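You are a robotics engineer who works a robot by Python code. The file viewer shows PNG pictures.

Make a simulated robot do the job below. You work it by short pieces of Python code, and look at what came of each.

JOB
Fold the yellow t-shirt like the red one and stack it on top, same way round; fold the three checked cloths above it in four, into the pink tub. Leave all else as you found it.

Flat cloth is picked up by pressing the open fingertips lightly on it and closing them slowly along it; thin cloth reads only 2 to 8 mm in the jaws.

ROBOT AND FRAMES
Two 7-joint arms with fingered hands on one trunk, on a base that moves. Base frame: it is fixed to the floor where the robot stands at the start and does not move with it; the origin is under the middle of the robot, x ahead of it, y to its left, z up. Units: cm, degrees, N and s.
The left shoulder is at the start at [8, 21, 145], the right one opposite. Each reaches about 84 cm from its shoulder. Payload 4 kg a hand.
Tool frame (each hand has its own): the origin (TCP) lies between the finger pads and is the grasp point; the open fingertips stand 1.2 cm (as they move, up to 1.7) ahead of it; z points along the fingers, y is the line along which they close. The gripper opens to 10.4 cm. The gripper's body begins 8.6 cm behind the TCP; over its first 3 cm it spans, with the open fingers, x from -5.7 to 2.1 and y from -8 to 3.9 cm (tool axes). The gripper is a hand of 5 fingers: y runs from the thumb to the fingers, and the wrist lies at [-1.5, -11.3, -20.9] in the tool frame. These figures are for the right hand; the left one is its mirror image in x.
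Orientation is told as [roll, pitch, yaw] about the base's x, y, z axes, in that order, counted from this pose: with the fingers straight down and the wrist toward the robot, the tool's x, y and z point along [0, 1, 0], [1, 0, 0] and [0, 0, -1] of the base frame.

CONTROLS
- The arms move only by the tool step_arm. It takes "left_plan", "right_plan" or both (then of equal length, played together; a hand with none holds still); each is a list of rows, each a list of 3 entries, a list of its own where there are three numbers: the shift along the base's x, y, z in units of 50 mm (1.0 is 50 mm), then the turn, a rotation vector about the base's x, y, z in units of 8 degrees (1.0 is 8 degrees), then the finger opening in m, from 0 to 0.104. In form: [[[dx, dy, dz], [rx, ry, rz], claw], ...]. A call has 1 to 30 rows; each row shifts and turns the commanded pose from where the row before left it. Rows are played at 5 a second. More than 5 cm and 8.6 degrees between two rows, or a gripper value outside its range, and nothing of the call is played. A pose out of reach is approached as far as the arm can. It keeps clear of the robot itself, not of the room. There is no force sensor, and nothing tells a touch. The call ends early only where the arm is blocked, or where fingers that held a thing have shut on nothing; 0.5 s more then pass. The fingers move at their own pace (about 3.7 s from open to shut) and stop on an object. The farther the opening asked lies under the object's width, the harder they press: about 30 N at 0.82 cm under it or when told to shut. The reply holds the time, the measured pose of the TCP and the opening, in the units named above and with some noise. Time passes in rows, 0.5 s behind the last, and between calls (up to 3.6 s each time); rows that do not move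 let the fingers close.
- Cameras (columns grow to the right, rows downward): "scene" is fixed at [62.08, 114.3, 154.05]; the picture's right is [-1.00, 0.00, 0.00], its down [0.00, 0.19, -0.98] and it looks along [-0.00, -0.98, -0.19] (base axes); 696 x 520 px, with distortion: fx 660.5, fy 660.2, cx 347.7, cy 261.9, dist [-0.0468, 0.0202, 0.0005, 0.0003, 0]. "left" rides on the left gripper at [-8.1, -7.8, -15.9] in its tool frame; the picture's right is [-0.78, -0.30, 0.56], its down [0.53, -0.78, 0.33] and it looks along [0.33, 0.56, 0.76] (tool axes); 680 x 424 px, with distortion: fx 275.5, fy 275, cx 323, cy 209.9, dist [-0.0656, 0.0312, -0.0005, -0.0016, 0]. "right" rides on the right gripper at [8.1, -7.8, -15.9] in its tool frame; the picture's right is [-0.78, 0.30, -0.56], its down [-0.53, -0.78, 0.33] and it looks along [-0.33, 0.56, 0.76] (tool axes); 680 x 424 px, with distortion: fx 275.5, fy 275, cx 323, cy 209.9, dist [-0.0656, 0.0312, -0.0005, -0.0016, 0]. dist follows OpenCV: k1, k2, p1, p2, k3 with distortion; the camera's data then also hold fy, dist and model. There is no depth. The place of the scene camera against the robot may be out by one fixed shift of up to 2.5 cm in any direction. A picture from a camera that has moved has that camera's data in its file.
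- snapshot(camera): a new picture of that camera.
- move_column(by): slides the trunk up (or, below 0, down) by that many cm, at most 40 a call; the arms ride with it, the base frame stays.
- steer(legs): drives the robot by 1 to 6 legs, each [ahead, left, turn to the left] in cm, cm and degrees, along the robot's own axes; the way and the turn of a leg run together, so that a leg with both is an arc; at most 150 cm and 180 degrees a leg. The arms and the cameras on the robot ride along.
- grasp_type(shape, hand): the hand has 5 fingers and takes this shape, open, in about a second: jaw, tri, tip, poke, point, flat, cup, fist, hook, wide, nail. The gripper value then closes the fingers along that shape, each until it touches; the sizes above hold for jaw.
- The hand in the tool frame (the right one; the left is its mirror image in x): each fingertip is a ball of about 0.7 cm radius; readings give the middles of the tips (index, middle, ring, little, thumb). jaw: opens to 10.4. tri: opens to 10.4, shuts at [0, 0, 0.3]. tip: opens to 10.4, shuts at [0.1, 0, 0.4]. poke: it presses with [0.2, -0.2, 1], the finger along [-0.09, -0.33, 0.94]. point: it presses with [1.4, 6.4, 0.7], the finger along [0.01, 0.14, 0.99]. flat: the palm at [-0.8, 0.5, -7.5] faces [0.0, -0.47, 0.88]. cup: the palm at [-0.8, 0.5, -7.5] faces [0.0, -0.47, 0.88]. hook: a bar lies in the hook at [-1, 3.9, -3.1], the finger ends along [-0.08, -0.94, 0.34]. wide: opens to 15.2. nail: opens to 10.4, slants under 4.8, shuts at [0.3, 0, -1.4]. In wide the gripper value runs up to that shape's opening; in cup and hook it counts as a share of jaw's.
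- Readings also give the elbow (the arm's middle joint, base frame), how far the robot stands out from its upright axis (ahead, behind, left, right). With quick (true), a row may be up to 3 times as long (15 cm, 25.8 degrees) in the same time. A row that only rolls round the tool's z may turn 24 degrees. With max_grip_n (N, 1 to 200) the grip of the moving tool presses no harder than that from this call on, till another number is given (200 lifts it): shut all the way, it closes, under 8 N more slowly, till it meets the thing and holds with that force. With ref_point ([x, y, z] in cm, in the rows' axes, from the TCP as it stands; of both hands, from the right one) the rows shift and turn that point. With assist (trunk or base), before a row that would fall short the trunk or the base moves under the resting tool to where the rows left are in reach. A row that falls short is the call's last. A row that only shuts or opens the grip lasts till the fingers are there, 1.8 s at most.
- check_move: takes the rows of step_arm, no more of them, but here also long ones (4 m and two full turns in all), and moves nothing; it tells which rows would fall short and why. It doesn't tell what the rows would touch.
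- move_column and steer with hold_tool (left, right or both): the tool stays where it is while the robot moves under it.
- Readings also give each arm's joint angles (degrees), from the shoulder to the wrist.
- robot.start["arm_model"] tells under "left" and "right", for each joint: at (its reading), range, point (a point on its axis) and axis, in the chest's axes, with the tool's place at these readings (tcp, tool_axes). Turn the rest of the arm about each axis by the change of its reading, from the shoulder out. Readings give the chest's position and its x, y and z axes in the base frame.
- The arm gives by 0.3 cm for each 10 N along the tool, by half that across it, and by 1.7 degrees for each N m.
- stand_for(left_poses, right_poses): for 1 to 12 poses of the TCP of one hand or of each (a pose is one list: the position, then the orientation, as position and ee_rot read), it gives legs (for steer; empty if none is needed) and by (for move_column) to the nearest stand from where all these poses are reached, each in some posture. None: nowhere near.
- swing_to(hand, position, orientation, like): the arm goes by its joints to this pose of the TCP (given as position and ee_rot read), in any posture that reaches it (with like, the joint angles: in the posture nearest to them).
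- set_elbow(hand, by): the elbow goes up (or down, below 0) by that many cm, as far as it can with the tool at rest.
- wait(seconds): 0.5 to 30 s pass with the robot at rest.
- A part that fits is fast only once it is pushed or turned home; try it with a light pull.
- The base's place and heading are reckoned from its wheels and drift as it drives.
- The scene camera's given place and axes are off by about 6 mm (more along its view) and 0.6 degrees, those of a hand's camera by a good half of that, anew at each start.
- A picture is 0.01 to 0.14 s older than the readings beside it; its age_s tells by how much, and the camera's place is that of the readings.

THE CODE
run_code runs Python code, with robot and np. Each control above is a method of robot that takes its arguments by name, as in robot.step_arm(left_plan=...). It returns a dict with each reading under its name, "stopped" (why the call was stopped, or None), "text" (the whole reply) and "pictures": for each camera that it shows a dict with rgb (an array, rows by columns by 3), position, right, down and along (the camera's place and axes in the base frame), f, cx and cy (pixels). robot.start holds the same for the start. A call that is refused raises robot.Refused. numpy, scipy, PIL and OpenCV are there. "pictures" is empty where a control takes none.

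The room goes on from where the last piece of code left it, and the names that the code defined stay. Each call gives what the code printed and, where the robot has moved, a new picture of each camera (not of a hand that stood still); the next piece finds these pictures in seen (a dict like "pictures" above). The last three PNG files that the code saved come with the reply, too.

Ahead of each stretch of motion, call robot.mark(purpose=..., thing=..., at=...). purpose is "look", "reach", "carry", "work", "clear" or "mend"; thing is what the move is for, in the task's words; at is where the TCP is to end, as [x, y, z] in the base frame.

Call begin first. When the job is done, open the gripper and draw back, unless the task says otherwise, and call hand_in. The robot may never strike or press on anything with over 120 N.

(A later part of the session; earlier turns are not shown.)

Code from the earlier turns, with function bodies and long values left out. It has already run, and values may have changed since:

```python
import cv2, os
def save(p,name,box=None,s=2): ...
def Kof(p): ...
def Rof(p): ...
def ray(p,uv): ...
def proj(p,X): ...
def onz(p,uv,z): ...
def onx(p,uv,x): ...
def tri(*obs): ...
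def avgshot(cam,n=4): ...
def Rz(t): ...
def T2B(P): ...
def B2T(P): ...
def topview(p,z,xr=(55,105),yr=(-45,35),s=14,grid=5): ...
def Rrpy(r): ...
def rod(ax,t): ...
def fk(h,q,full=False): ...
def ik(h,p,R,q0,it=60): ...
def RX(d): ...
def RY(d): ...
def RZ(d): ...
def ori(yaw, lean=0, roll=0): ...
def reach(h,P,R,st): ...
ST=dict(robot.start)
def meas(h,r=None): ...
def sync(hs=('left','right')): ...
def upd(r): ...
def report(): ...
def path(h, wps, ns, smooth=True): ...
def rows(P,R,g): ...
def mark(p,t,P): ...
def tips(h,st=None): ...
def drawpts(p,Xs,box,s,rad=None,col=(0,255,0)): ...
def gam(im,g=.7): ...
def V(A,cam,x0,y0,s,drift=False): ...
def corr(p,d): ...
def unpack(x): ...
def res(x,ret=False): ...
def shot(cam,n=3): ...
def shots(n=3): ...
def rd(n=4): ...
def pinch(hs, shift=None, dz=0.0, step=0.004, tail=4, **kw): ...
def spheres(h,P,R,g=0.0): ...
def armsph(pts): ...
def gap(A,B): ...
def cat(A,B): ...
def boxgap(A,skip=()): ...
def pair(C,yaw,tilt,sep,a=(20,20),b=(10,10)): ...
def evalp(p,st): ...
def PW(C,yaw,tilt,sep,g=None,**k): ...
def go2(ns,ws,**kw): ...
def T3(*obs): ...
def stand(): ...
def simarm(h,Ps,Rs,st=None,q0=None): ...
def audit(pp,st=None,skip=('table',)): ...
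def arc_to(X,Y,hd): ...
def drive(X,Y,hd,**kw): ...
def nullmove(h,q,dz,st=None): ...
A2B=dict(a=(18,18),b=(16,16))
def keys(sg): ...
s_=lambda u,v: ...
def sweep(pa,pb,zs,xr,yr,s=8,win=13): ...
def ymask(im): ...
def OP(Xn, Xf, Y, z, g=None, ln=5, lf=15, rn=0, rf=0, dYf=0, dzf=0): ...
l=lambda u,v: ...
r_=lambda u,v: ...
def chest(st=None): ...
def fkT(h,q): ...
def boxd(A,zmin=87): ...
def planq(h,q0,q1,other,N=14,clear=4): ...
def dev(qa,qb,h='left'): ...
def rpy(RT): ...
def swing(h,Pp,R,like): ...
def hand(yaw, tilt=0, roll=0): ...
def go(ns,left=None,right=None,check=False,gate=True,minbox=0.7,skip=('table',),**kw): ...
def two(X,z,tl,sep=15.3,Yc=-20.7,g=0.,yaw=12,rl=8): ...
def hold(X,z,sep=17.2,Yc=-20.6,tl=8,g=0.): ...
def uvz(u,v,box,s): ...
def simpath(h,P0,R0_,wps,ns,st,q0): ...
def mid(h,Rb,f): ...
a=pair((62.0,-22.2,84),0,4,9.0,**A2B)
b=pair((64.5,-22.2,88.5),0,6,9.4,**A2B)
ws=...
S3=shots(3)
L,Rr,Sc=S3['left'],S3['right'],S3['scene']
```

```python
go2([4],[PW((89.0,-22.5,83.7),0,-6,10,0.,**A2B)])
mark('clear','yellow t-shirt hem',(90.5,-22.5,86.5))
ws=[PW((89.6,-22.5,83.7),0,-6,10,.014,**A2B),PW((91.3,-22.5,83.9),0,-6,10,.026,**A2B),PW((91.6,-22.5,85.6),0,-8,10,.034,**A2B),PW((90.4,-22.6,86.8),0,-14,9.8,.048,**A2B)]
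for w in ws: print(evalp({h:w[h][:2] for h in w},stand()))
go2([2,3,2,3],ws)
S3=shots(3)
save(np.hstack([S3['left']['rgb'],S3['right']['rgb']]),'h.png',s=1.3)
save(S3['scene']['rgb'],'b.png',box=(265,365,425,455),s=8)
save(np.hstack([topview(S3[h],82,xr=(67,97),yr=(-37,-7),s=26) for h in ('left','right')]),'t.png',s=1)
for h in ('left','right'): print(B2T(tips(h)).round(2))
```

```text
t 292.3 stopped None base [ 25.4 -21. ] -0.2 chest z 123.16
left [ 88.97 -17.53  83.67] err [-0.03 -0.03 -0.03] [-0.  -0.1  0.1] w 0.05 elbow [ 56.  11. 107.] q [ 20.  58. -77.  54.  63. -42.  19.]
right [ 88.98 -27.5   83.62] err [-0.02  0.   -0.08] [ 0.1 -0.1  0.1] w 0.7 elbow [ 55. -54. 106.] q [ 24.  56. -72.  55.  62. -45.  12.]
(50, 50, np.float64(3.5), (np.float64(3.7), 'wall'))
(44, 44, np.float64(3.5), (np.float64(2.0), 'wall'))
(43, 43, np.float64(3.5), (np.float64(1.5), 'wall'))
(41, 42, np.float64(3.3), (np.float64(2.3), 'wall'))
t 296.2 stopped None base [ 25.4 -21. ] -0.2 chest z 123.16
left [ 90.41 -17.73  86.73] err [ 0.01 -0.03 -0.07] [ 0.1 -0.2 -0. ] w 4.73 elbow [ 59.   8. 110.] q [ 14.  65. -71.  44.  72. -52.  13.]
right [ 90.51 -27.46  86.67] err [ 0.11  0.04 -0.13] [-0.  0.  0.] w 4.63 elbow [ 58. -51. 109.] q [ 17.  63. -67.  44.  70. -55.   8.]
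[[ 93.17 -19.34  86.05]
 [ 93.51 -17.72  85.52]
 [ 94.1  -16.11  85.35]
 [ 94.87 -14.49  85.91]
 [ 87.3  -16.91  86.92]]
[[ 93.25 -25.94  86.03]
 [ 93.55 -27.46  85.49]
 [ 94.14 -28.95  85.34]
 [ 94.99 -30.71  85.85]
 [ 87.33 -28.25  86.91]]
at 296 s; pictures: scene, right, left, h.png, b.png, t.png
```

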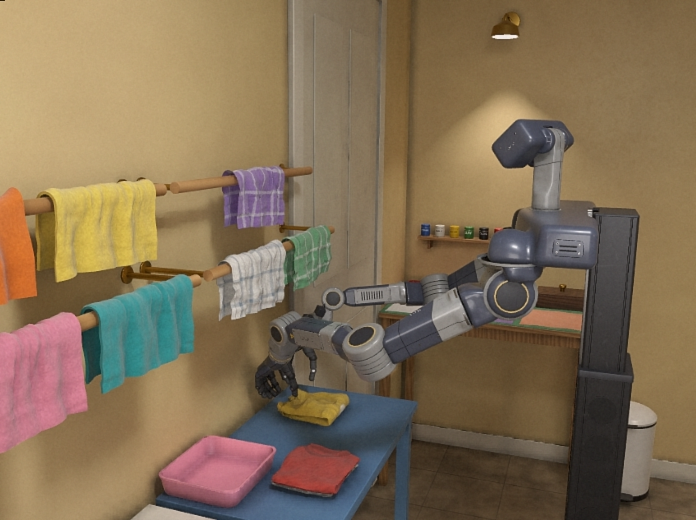

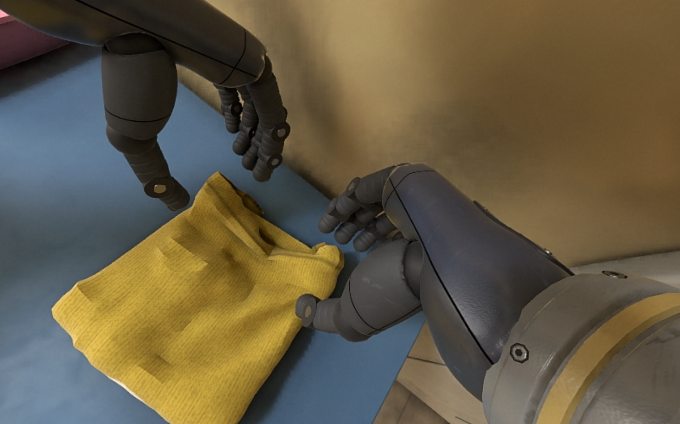

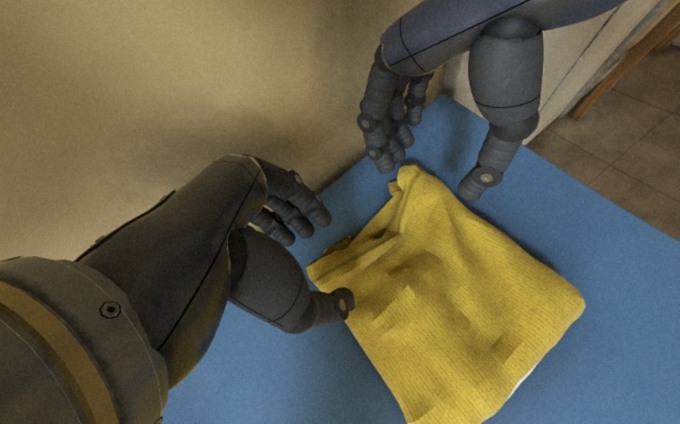

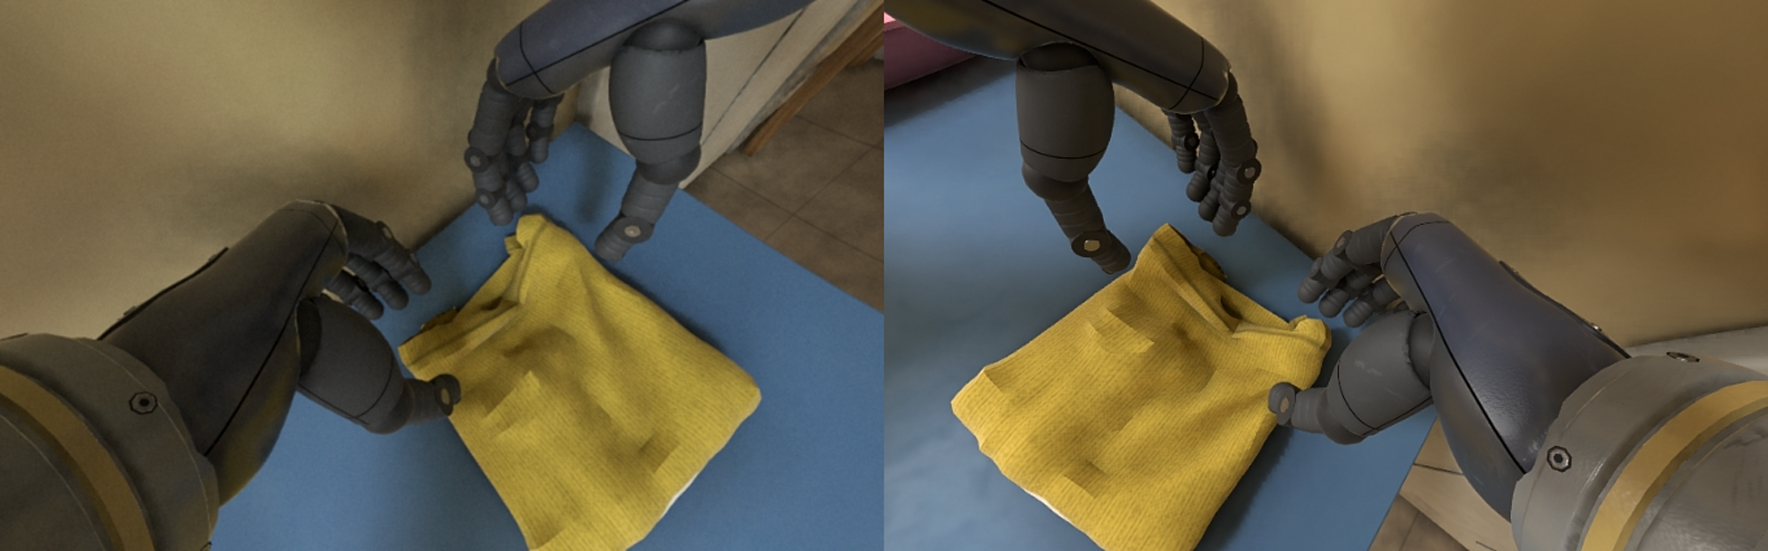

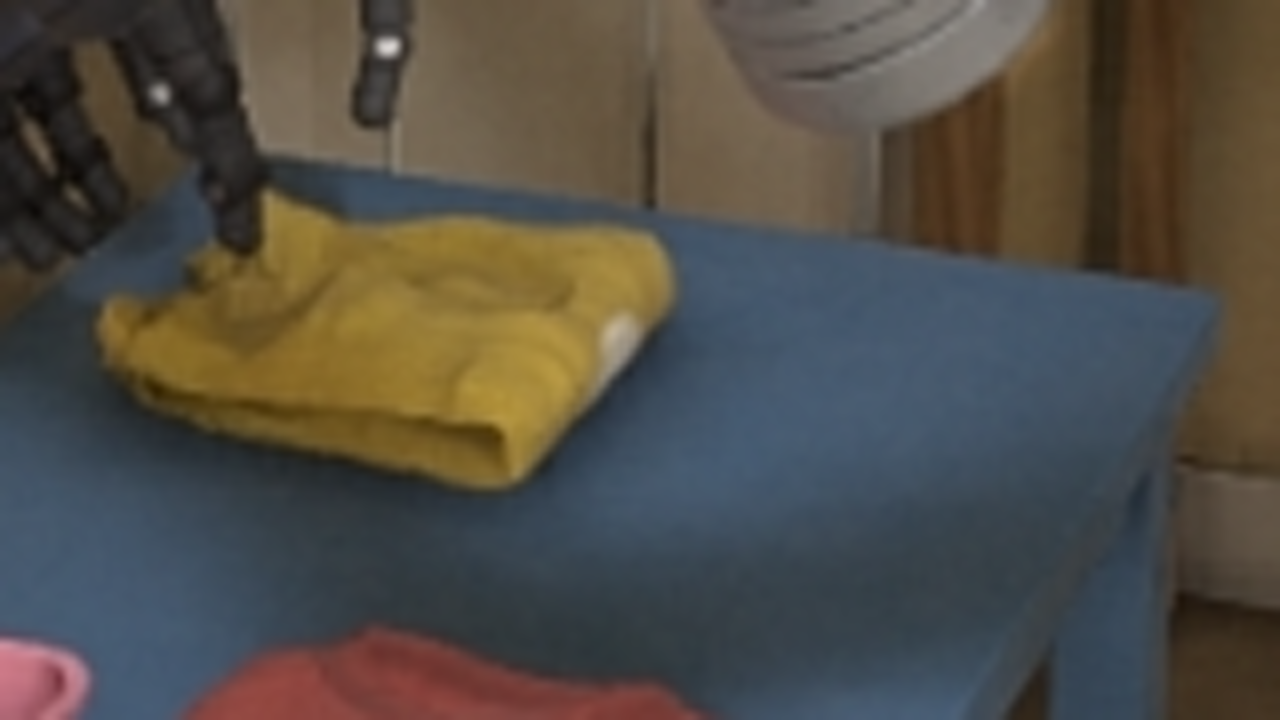

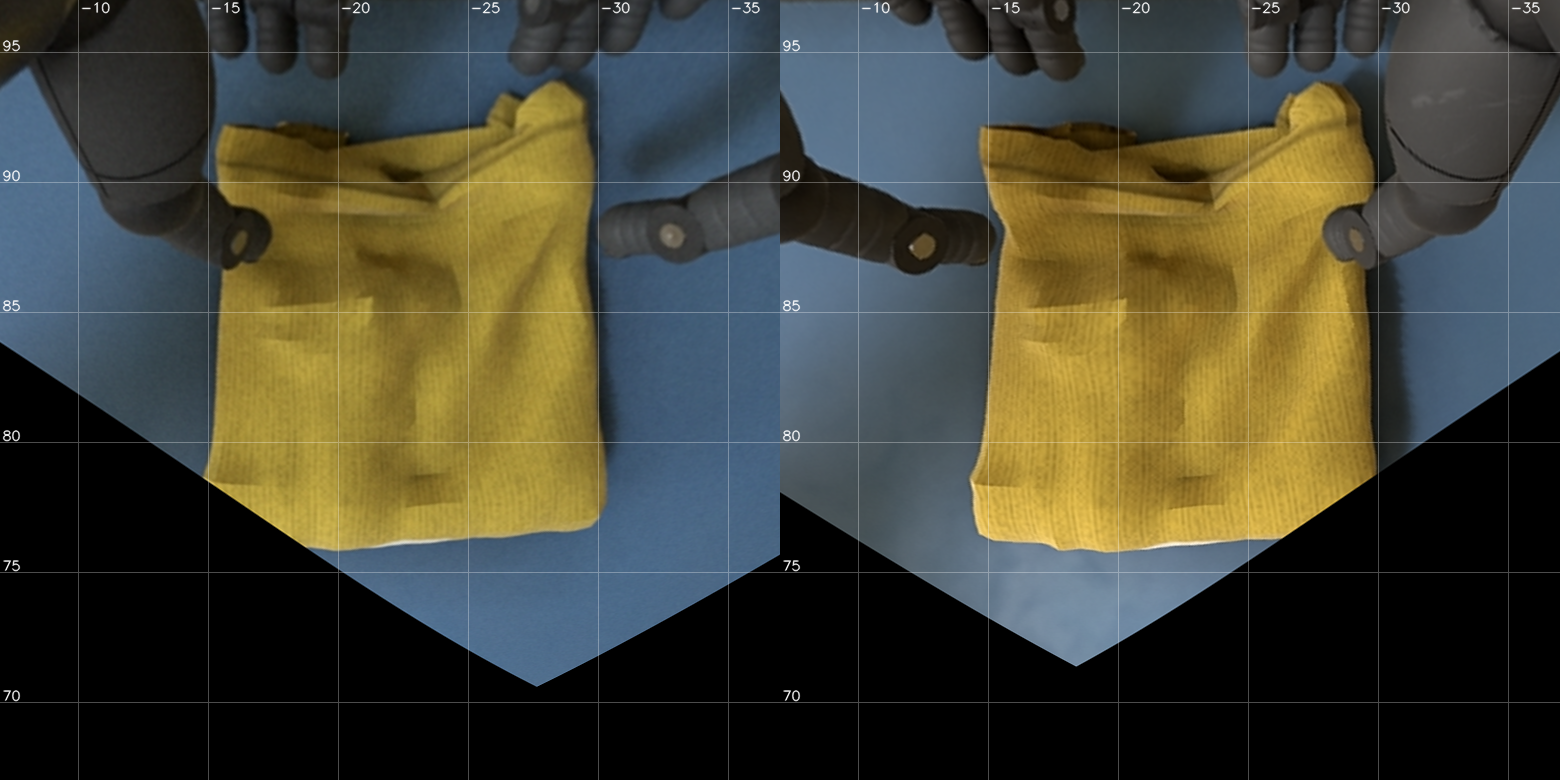

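```python
mark('reach','yellow t-shirt',(90.8,-22.6,81.9))
def adj(w,dl=(0,0,0),dr=(0,0,0)): return {'left':(w['left'][0]+np.array(dl),)+tuple(w['left'][1:]),'right':(w['right'][0]+np.array(dr),)+tuple(w['right'][1:])}
ws=[adj(PW((90.7,-22.55,85.3),0,-13,9.3,.052,**A2B),dr=(.55,0,0)),adj(PW((90.6,-22.55,81.85),0,-13,9.3,.052,**A2B),dr=(.55,0,0))]
for w in ws: print(evalp({h:w[h][:2] for h in w},stand()))
go2([2,4],ws)
for h in ('left','right'): print(B2T(tips(h)).round(2))
S3=shots(2)
save(np.hstack([S3['left']['rgb'][100:380,250:520],S3['right']['rgb'][100:380,160:430]]),'h.png',s=3.2)
```

```text
(39, 38, np.float64(2.8), (np.float64(1.5), 'wall'))
(34, 32, np.float64(2.8), (np.float64(1.6), 'wall'))
t 297.9 stopped None base [ 25.4 -21. ] -0.2 chest z 123.08
left [ 90.74 -17.94  82.1 ] err [ 0.14 -0.04  0.25] [ 0.2 -0.5 -0. ] w 5.12 elbow [ 59.   7. 108.] q [ 10.  62. -72.  36.  74. -46.   7.]
right [ 91.32 -27.17  82.07] err [0.17 0.03 0.22] [ 0.1 -0.5  0.1] w 5.1 elbow [ 58. -49. 107.] q [ 12.  60. -64.  35.  72. -48.   0.]
[[ 93.61 -19.64  81.53]
 [ 94.07 -18.05  80.9 ]
 [ 94.59 -16.34  80.93]
 [ 95.33 -14.72  81.35]
 [ 87.39 -17.02  82.23]]
[[ 94.21 -25.56  81.41]
 [ 94.6  -27.07  80.95]
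 [ 95.11 -28.64  80.88]
 [ 96.05 -30.32  81.34]
 [ 88.01 -28.14  82.22]]
at 298 s; pictures: scene, right, left, h.png
```

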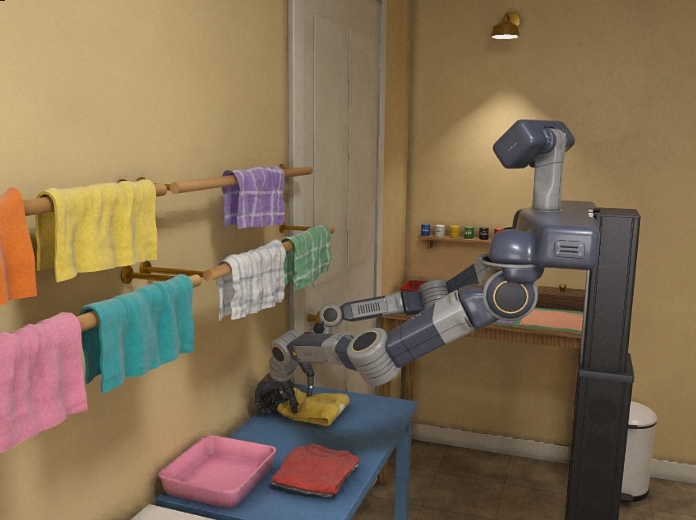

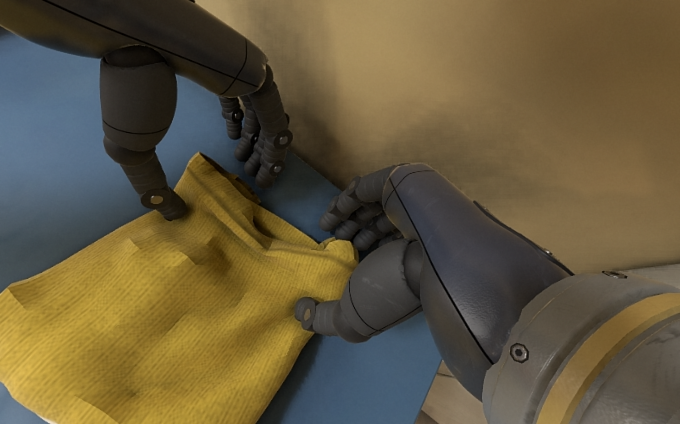

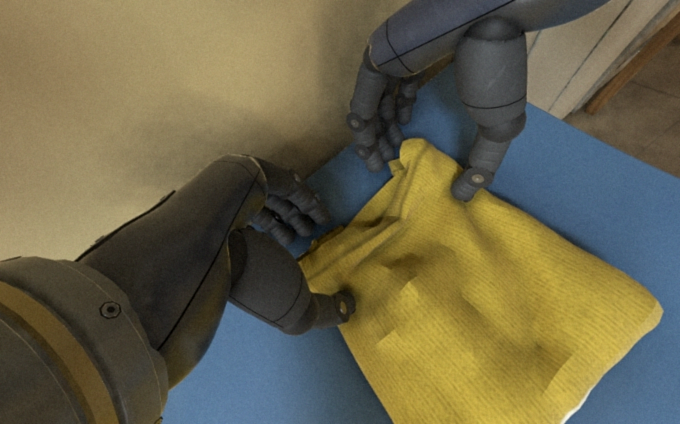

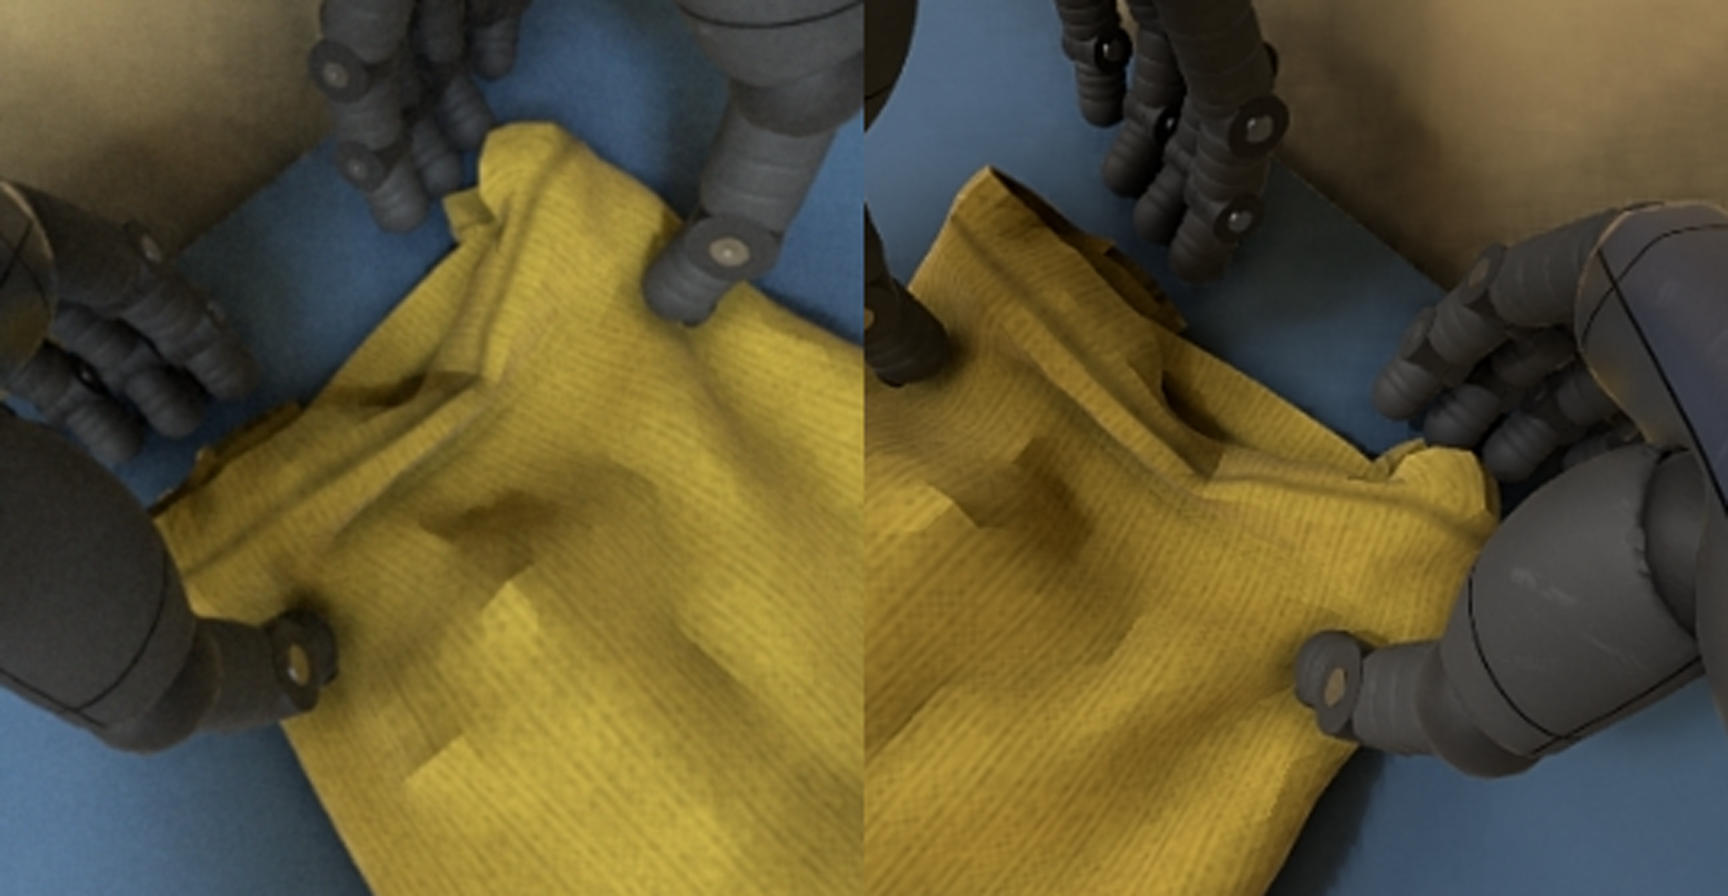

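```python
pinch(['left','right'],shift={'left':(-1.8,.3,-.2),'right':(-1.9,-.3,-.25)},max_grip_n=18,tail=6)
S3=shots(2)
save(np.hstack([S3['left']['rgb'][100:380,250:520],S3['right']['rgb'][100:380,160:430]]),'h.png',s=3.2)
save(S3['scene']['rgb'],'b.png',box=(245,365,405,455),s=8)
```

```text
t 301.6 stopped None base [ 25.4 -21. ] -0.2 chest z 123.1
left [ 88.93 -17.65  81.82] err [ 0.13 -0.05  0.17] [ 0.1 -0.4  0. ] w 1.25 elbow [ 57.   8. 107.] q [ 15.  60. -74.  44.  70. -46.  12.]
right [ 89.46 -27.42  81.76] err [0.21 0.08 0.16] [ 0.1 -0.4  0.2] w 1.22 elbow [ 56. -51. 107.] q [ 17.  58. -69.  43.  70. -48.   5.]
{'left': [[-0.59, 1.47, 0.41], [1.12, 1.52, 0.29], [2.72, 0.93, 0.02], [4.29, 1.2, -1.14], [-0.15, -0.34, -0.01]], 'right': [[0.47, 1.35, 0.39], [-1.06, 1.38, 0.27], [-2.66, 0.82, 0.06], [-4.29, 1.13, -1.16], [0.15, -0.26, -0.08]]}
at 302 s; pictures: scene, right, left, h.png, b.png
```

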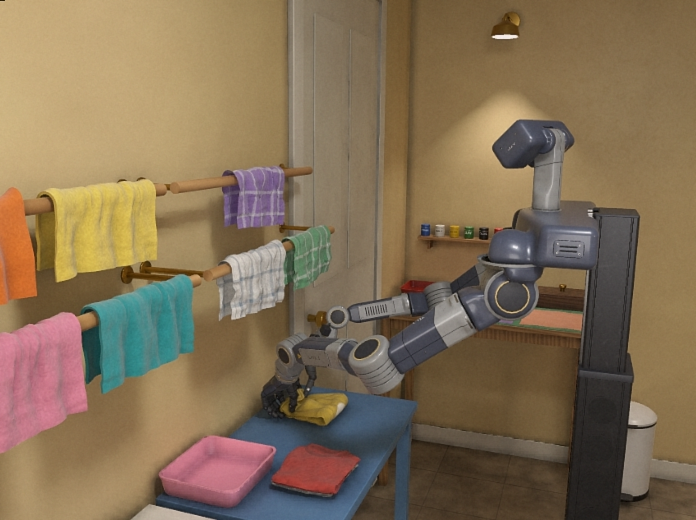

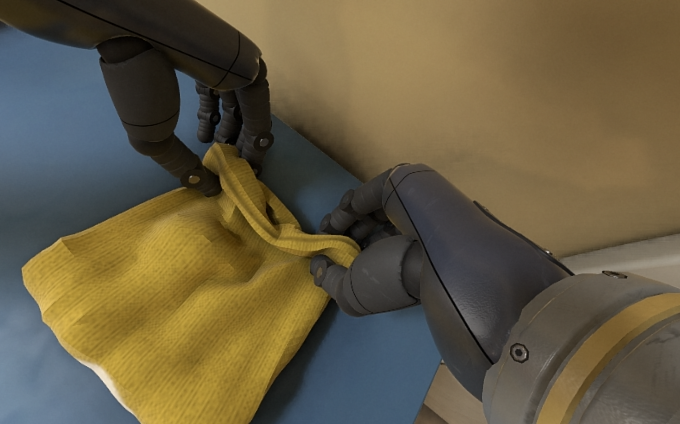

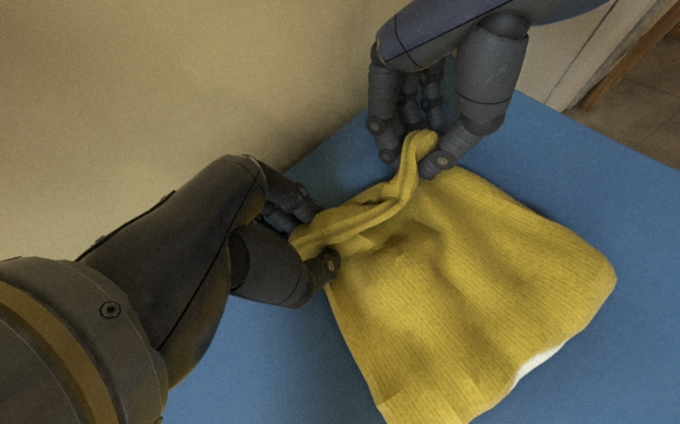

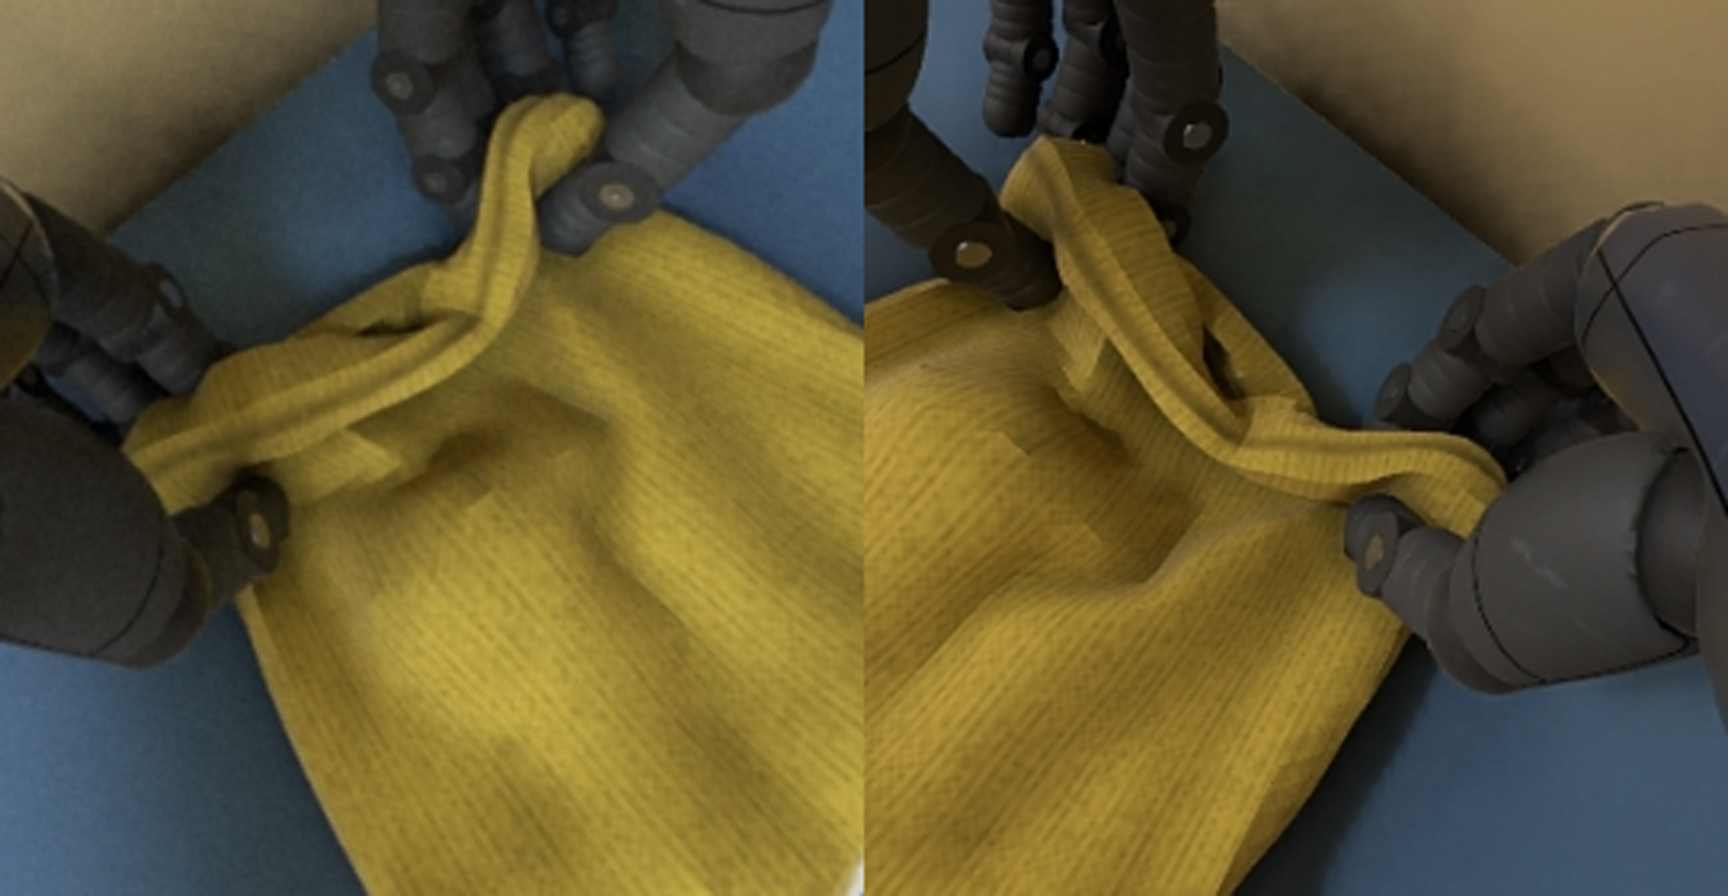

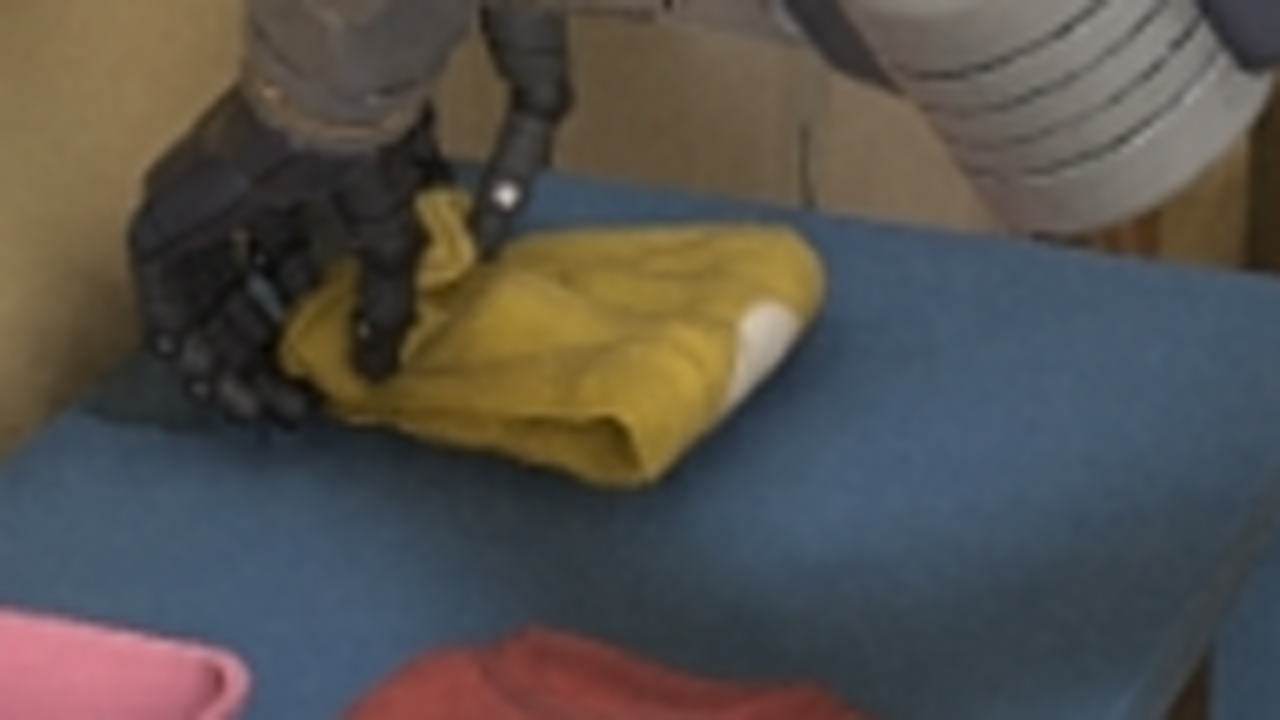

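```python
mark('carry','yellow t-shirt',(71,3,85))
ws=[PW((88.6,-22.55,84),0,-10,9.9,0.,**A2B),PW((87.0,-22.55,88),0,-3,10,0.,**A2B)]
go2([3,3],ws)
S3=shots(3)
save(np.hstack([S3['left']['rgb'][100:424,250:560],S3['right']['rgb'][100:424,120:430]]),'h.png',s=2.8)
save(S3['scene']['rgb'],'b.png',box=(255,355,375,435),s=10)
```

```text
t 303.3 stopped None base [ 25.4 -21. ] -0.2 chest z 123.19
left [ 86.95 -17.58  87.92] err [-0.05 -0.03 -0.08] [ 0.2 -0.1  0.1] w 1.12 elbow [ 55.  13. 108.] q [ 26.  60. -80.  68.  55. -46.  29.]
right [ 87.04 -27.57  87.91] err [ 0.04 -0.02 -0.09] [0.3 0.  0. ] w 1.09 elbow [ 53. -56. 106.] q [ 30.  56. -74.  69.  56. -48.  20.]
at 304 s; pictures: scene, right, left, h.png, b.png
```

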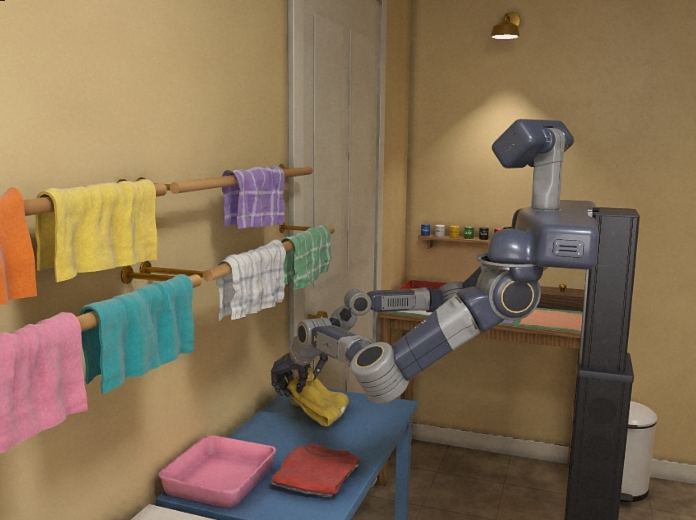

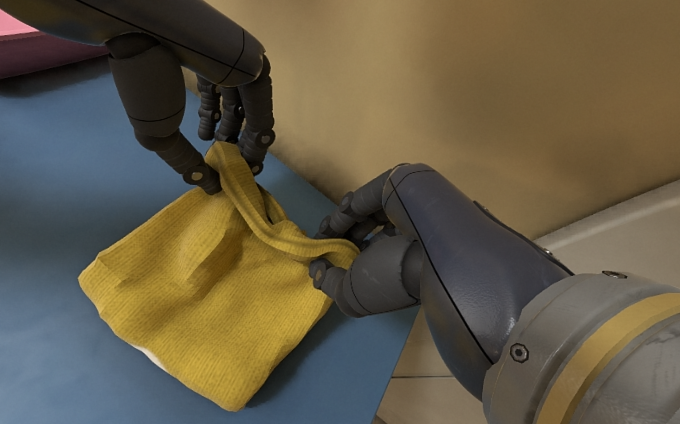

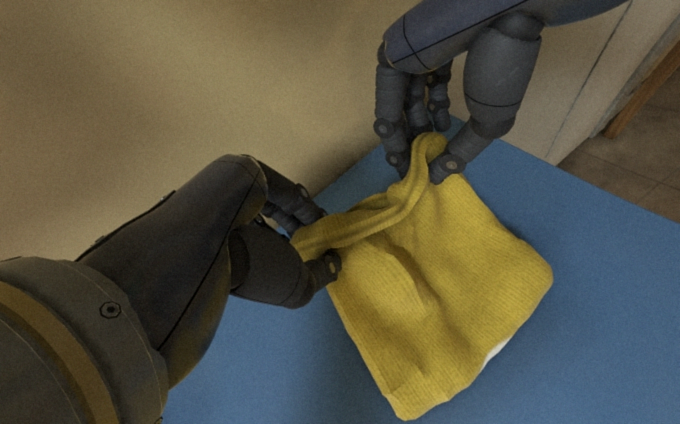

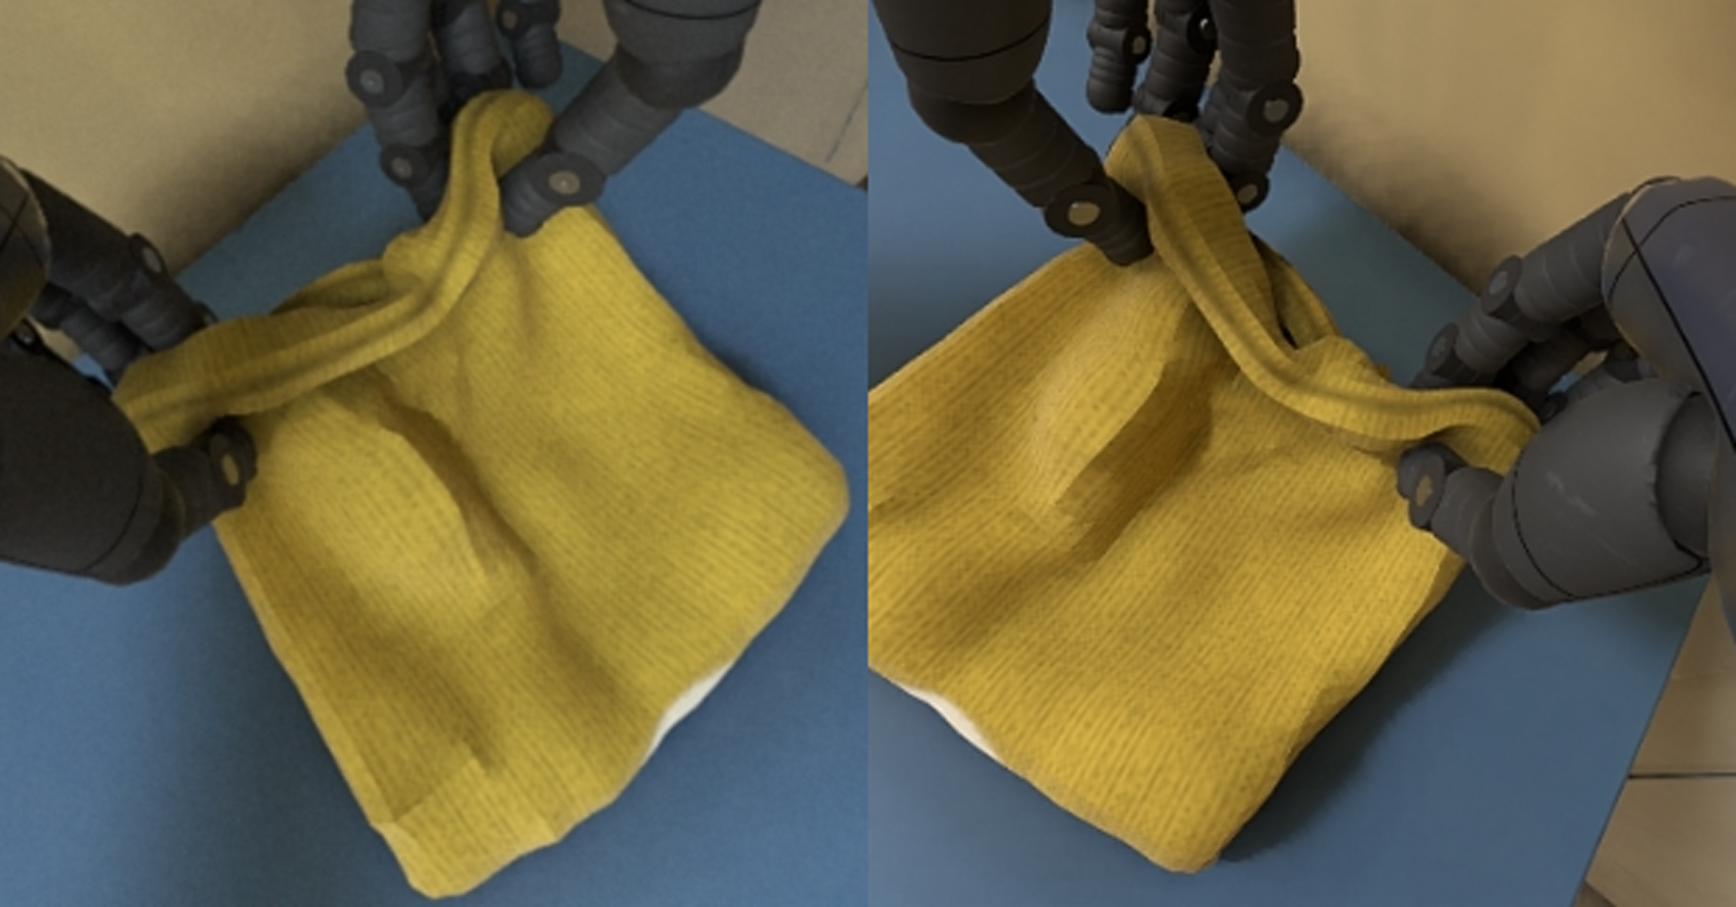

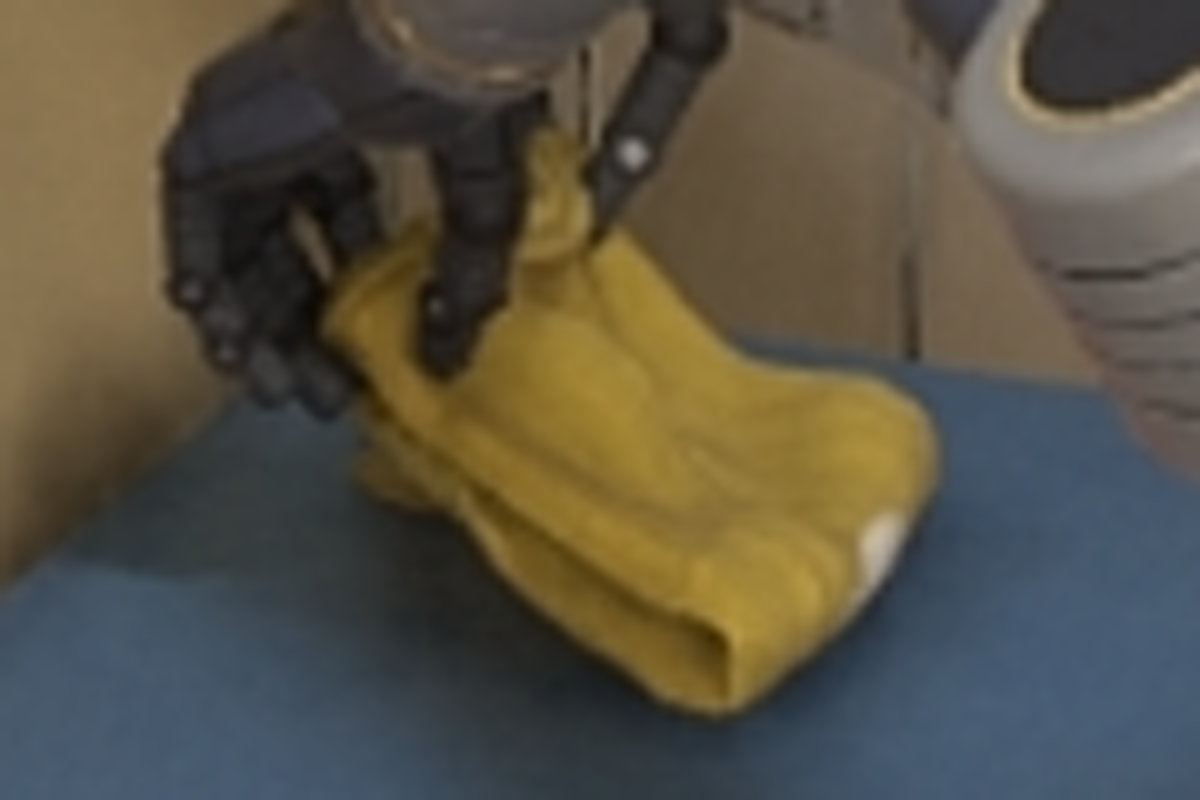

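```python
Sc=shot('scene',10)
def onY(p,uv,Y):
    o,d=ray(p,uv);o=B2T(o);d=B2T(d);return (o+d*(Y-o[1])/d[1]).round(1)
for uv in [(357,470),(420,510),(362,420),(465,505),(715,712),(330,320)]:
    print(uv,[onY(Sc,uvz(*uv,(255,355),10),Y) for Y in (-15.5,-18.5,-27)])
im=cv2.resize(Sc['rgb'][378:420,278:330],None,fx=22,fy=22,interpolation=cv2.INTER_LANCZOS4)
save(gam(im,.65),'b.png',s=1)
```

```text
(357, 470) [array([ 88.5, -15.5,  85.1]), array([ 89.9, -18.5,  83.6]), array([ 93.8, -27. ,  79.6])]
(420, 510) [array([ 86.7, -15.5,  84.2]), array([ 88.1, -18.5,  82.8]), array([ 91.9, -27. ,  78.7])]
(362, 420) [array([ 88.3, -15.5,  86.5]), array([ 89.7, -18.5,  85.1]), array([ 93.7, -27. ,  81.1])]
(465, 505) [array([ 85.4, -15.5,  84.6]), array([ 86.8, -18.5,  83.1]), array([ 90.6, -27. ,  79.1])]
(715, 712) [array([ 78.5, -15.5,  80. ]), array([ 79.7, -18.5,  78.5]), array([ 83.1, -27. ,  74.2])]
(330, 320) [array([ 89.2, -15.5,  89.1]), array([ 90.6, -18.5,  87.7]), array([ 94.6, -27. ,  83.9])]
at 304 s; pictures: b.png
```

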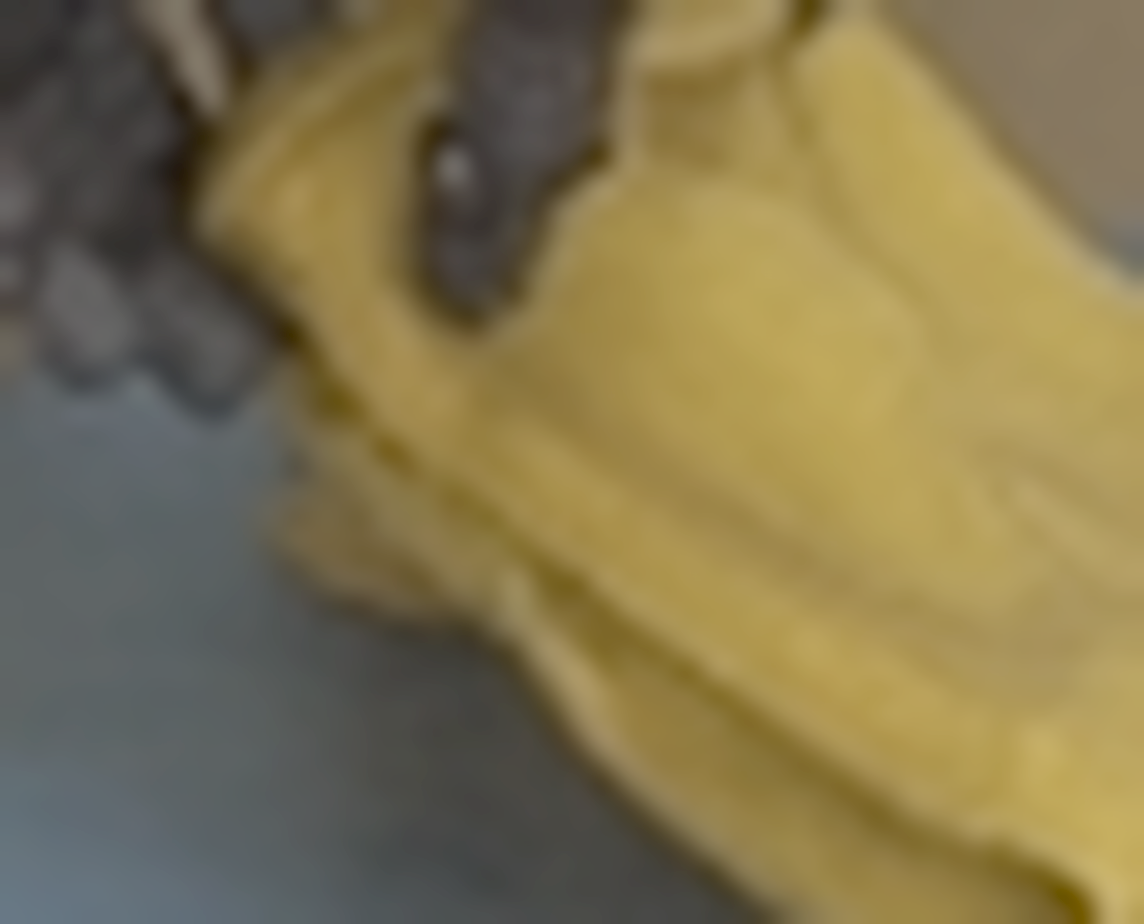

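```python
go2([4],[PW((84.0,-22.55,92.5),0,5,10,0.,**A2B)])
S3=shots(3);Sc=shot('scene',8)
save(np.hstack([S3['left']['rgb'][100:424,250:560],S3['right']['rgb'][100:424,120:430]]),'h.png',s=2.8)
im=cv2.resize(Sc['rgb'][355:430,280:360],None,fx=13,fy=13,interpolation=cv2.INTER_LANCZOS4)
save(gam(im,.75),'b.png',s=1)
```

```text
t 305.0 stopped None base [ 25.4 -21. ] -0.2 chest z 123.09
left [ 84.   -17.58  92.46] err [-0.   -0.03 -0.04] [ 0.1 -0.3  0.1] w 1.12 elbow [ 53.  16. 107.] q [ 35.  58. -82.  86.  42. -48.  39.]
right [ 83.99 -27.55  92.38] err [-0.01  0.   -0.12] [-0.1  0.2 -0. ] w 1.09 elbow [ 50. -58. 104.] q [ 38.  52. -76.  86.  44. -51.  28.]
at 306 s; pictures: scene, right, left, h.png, b.png
```

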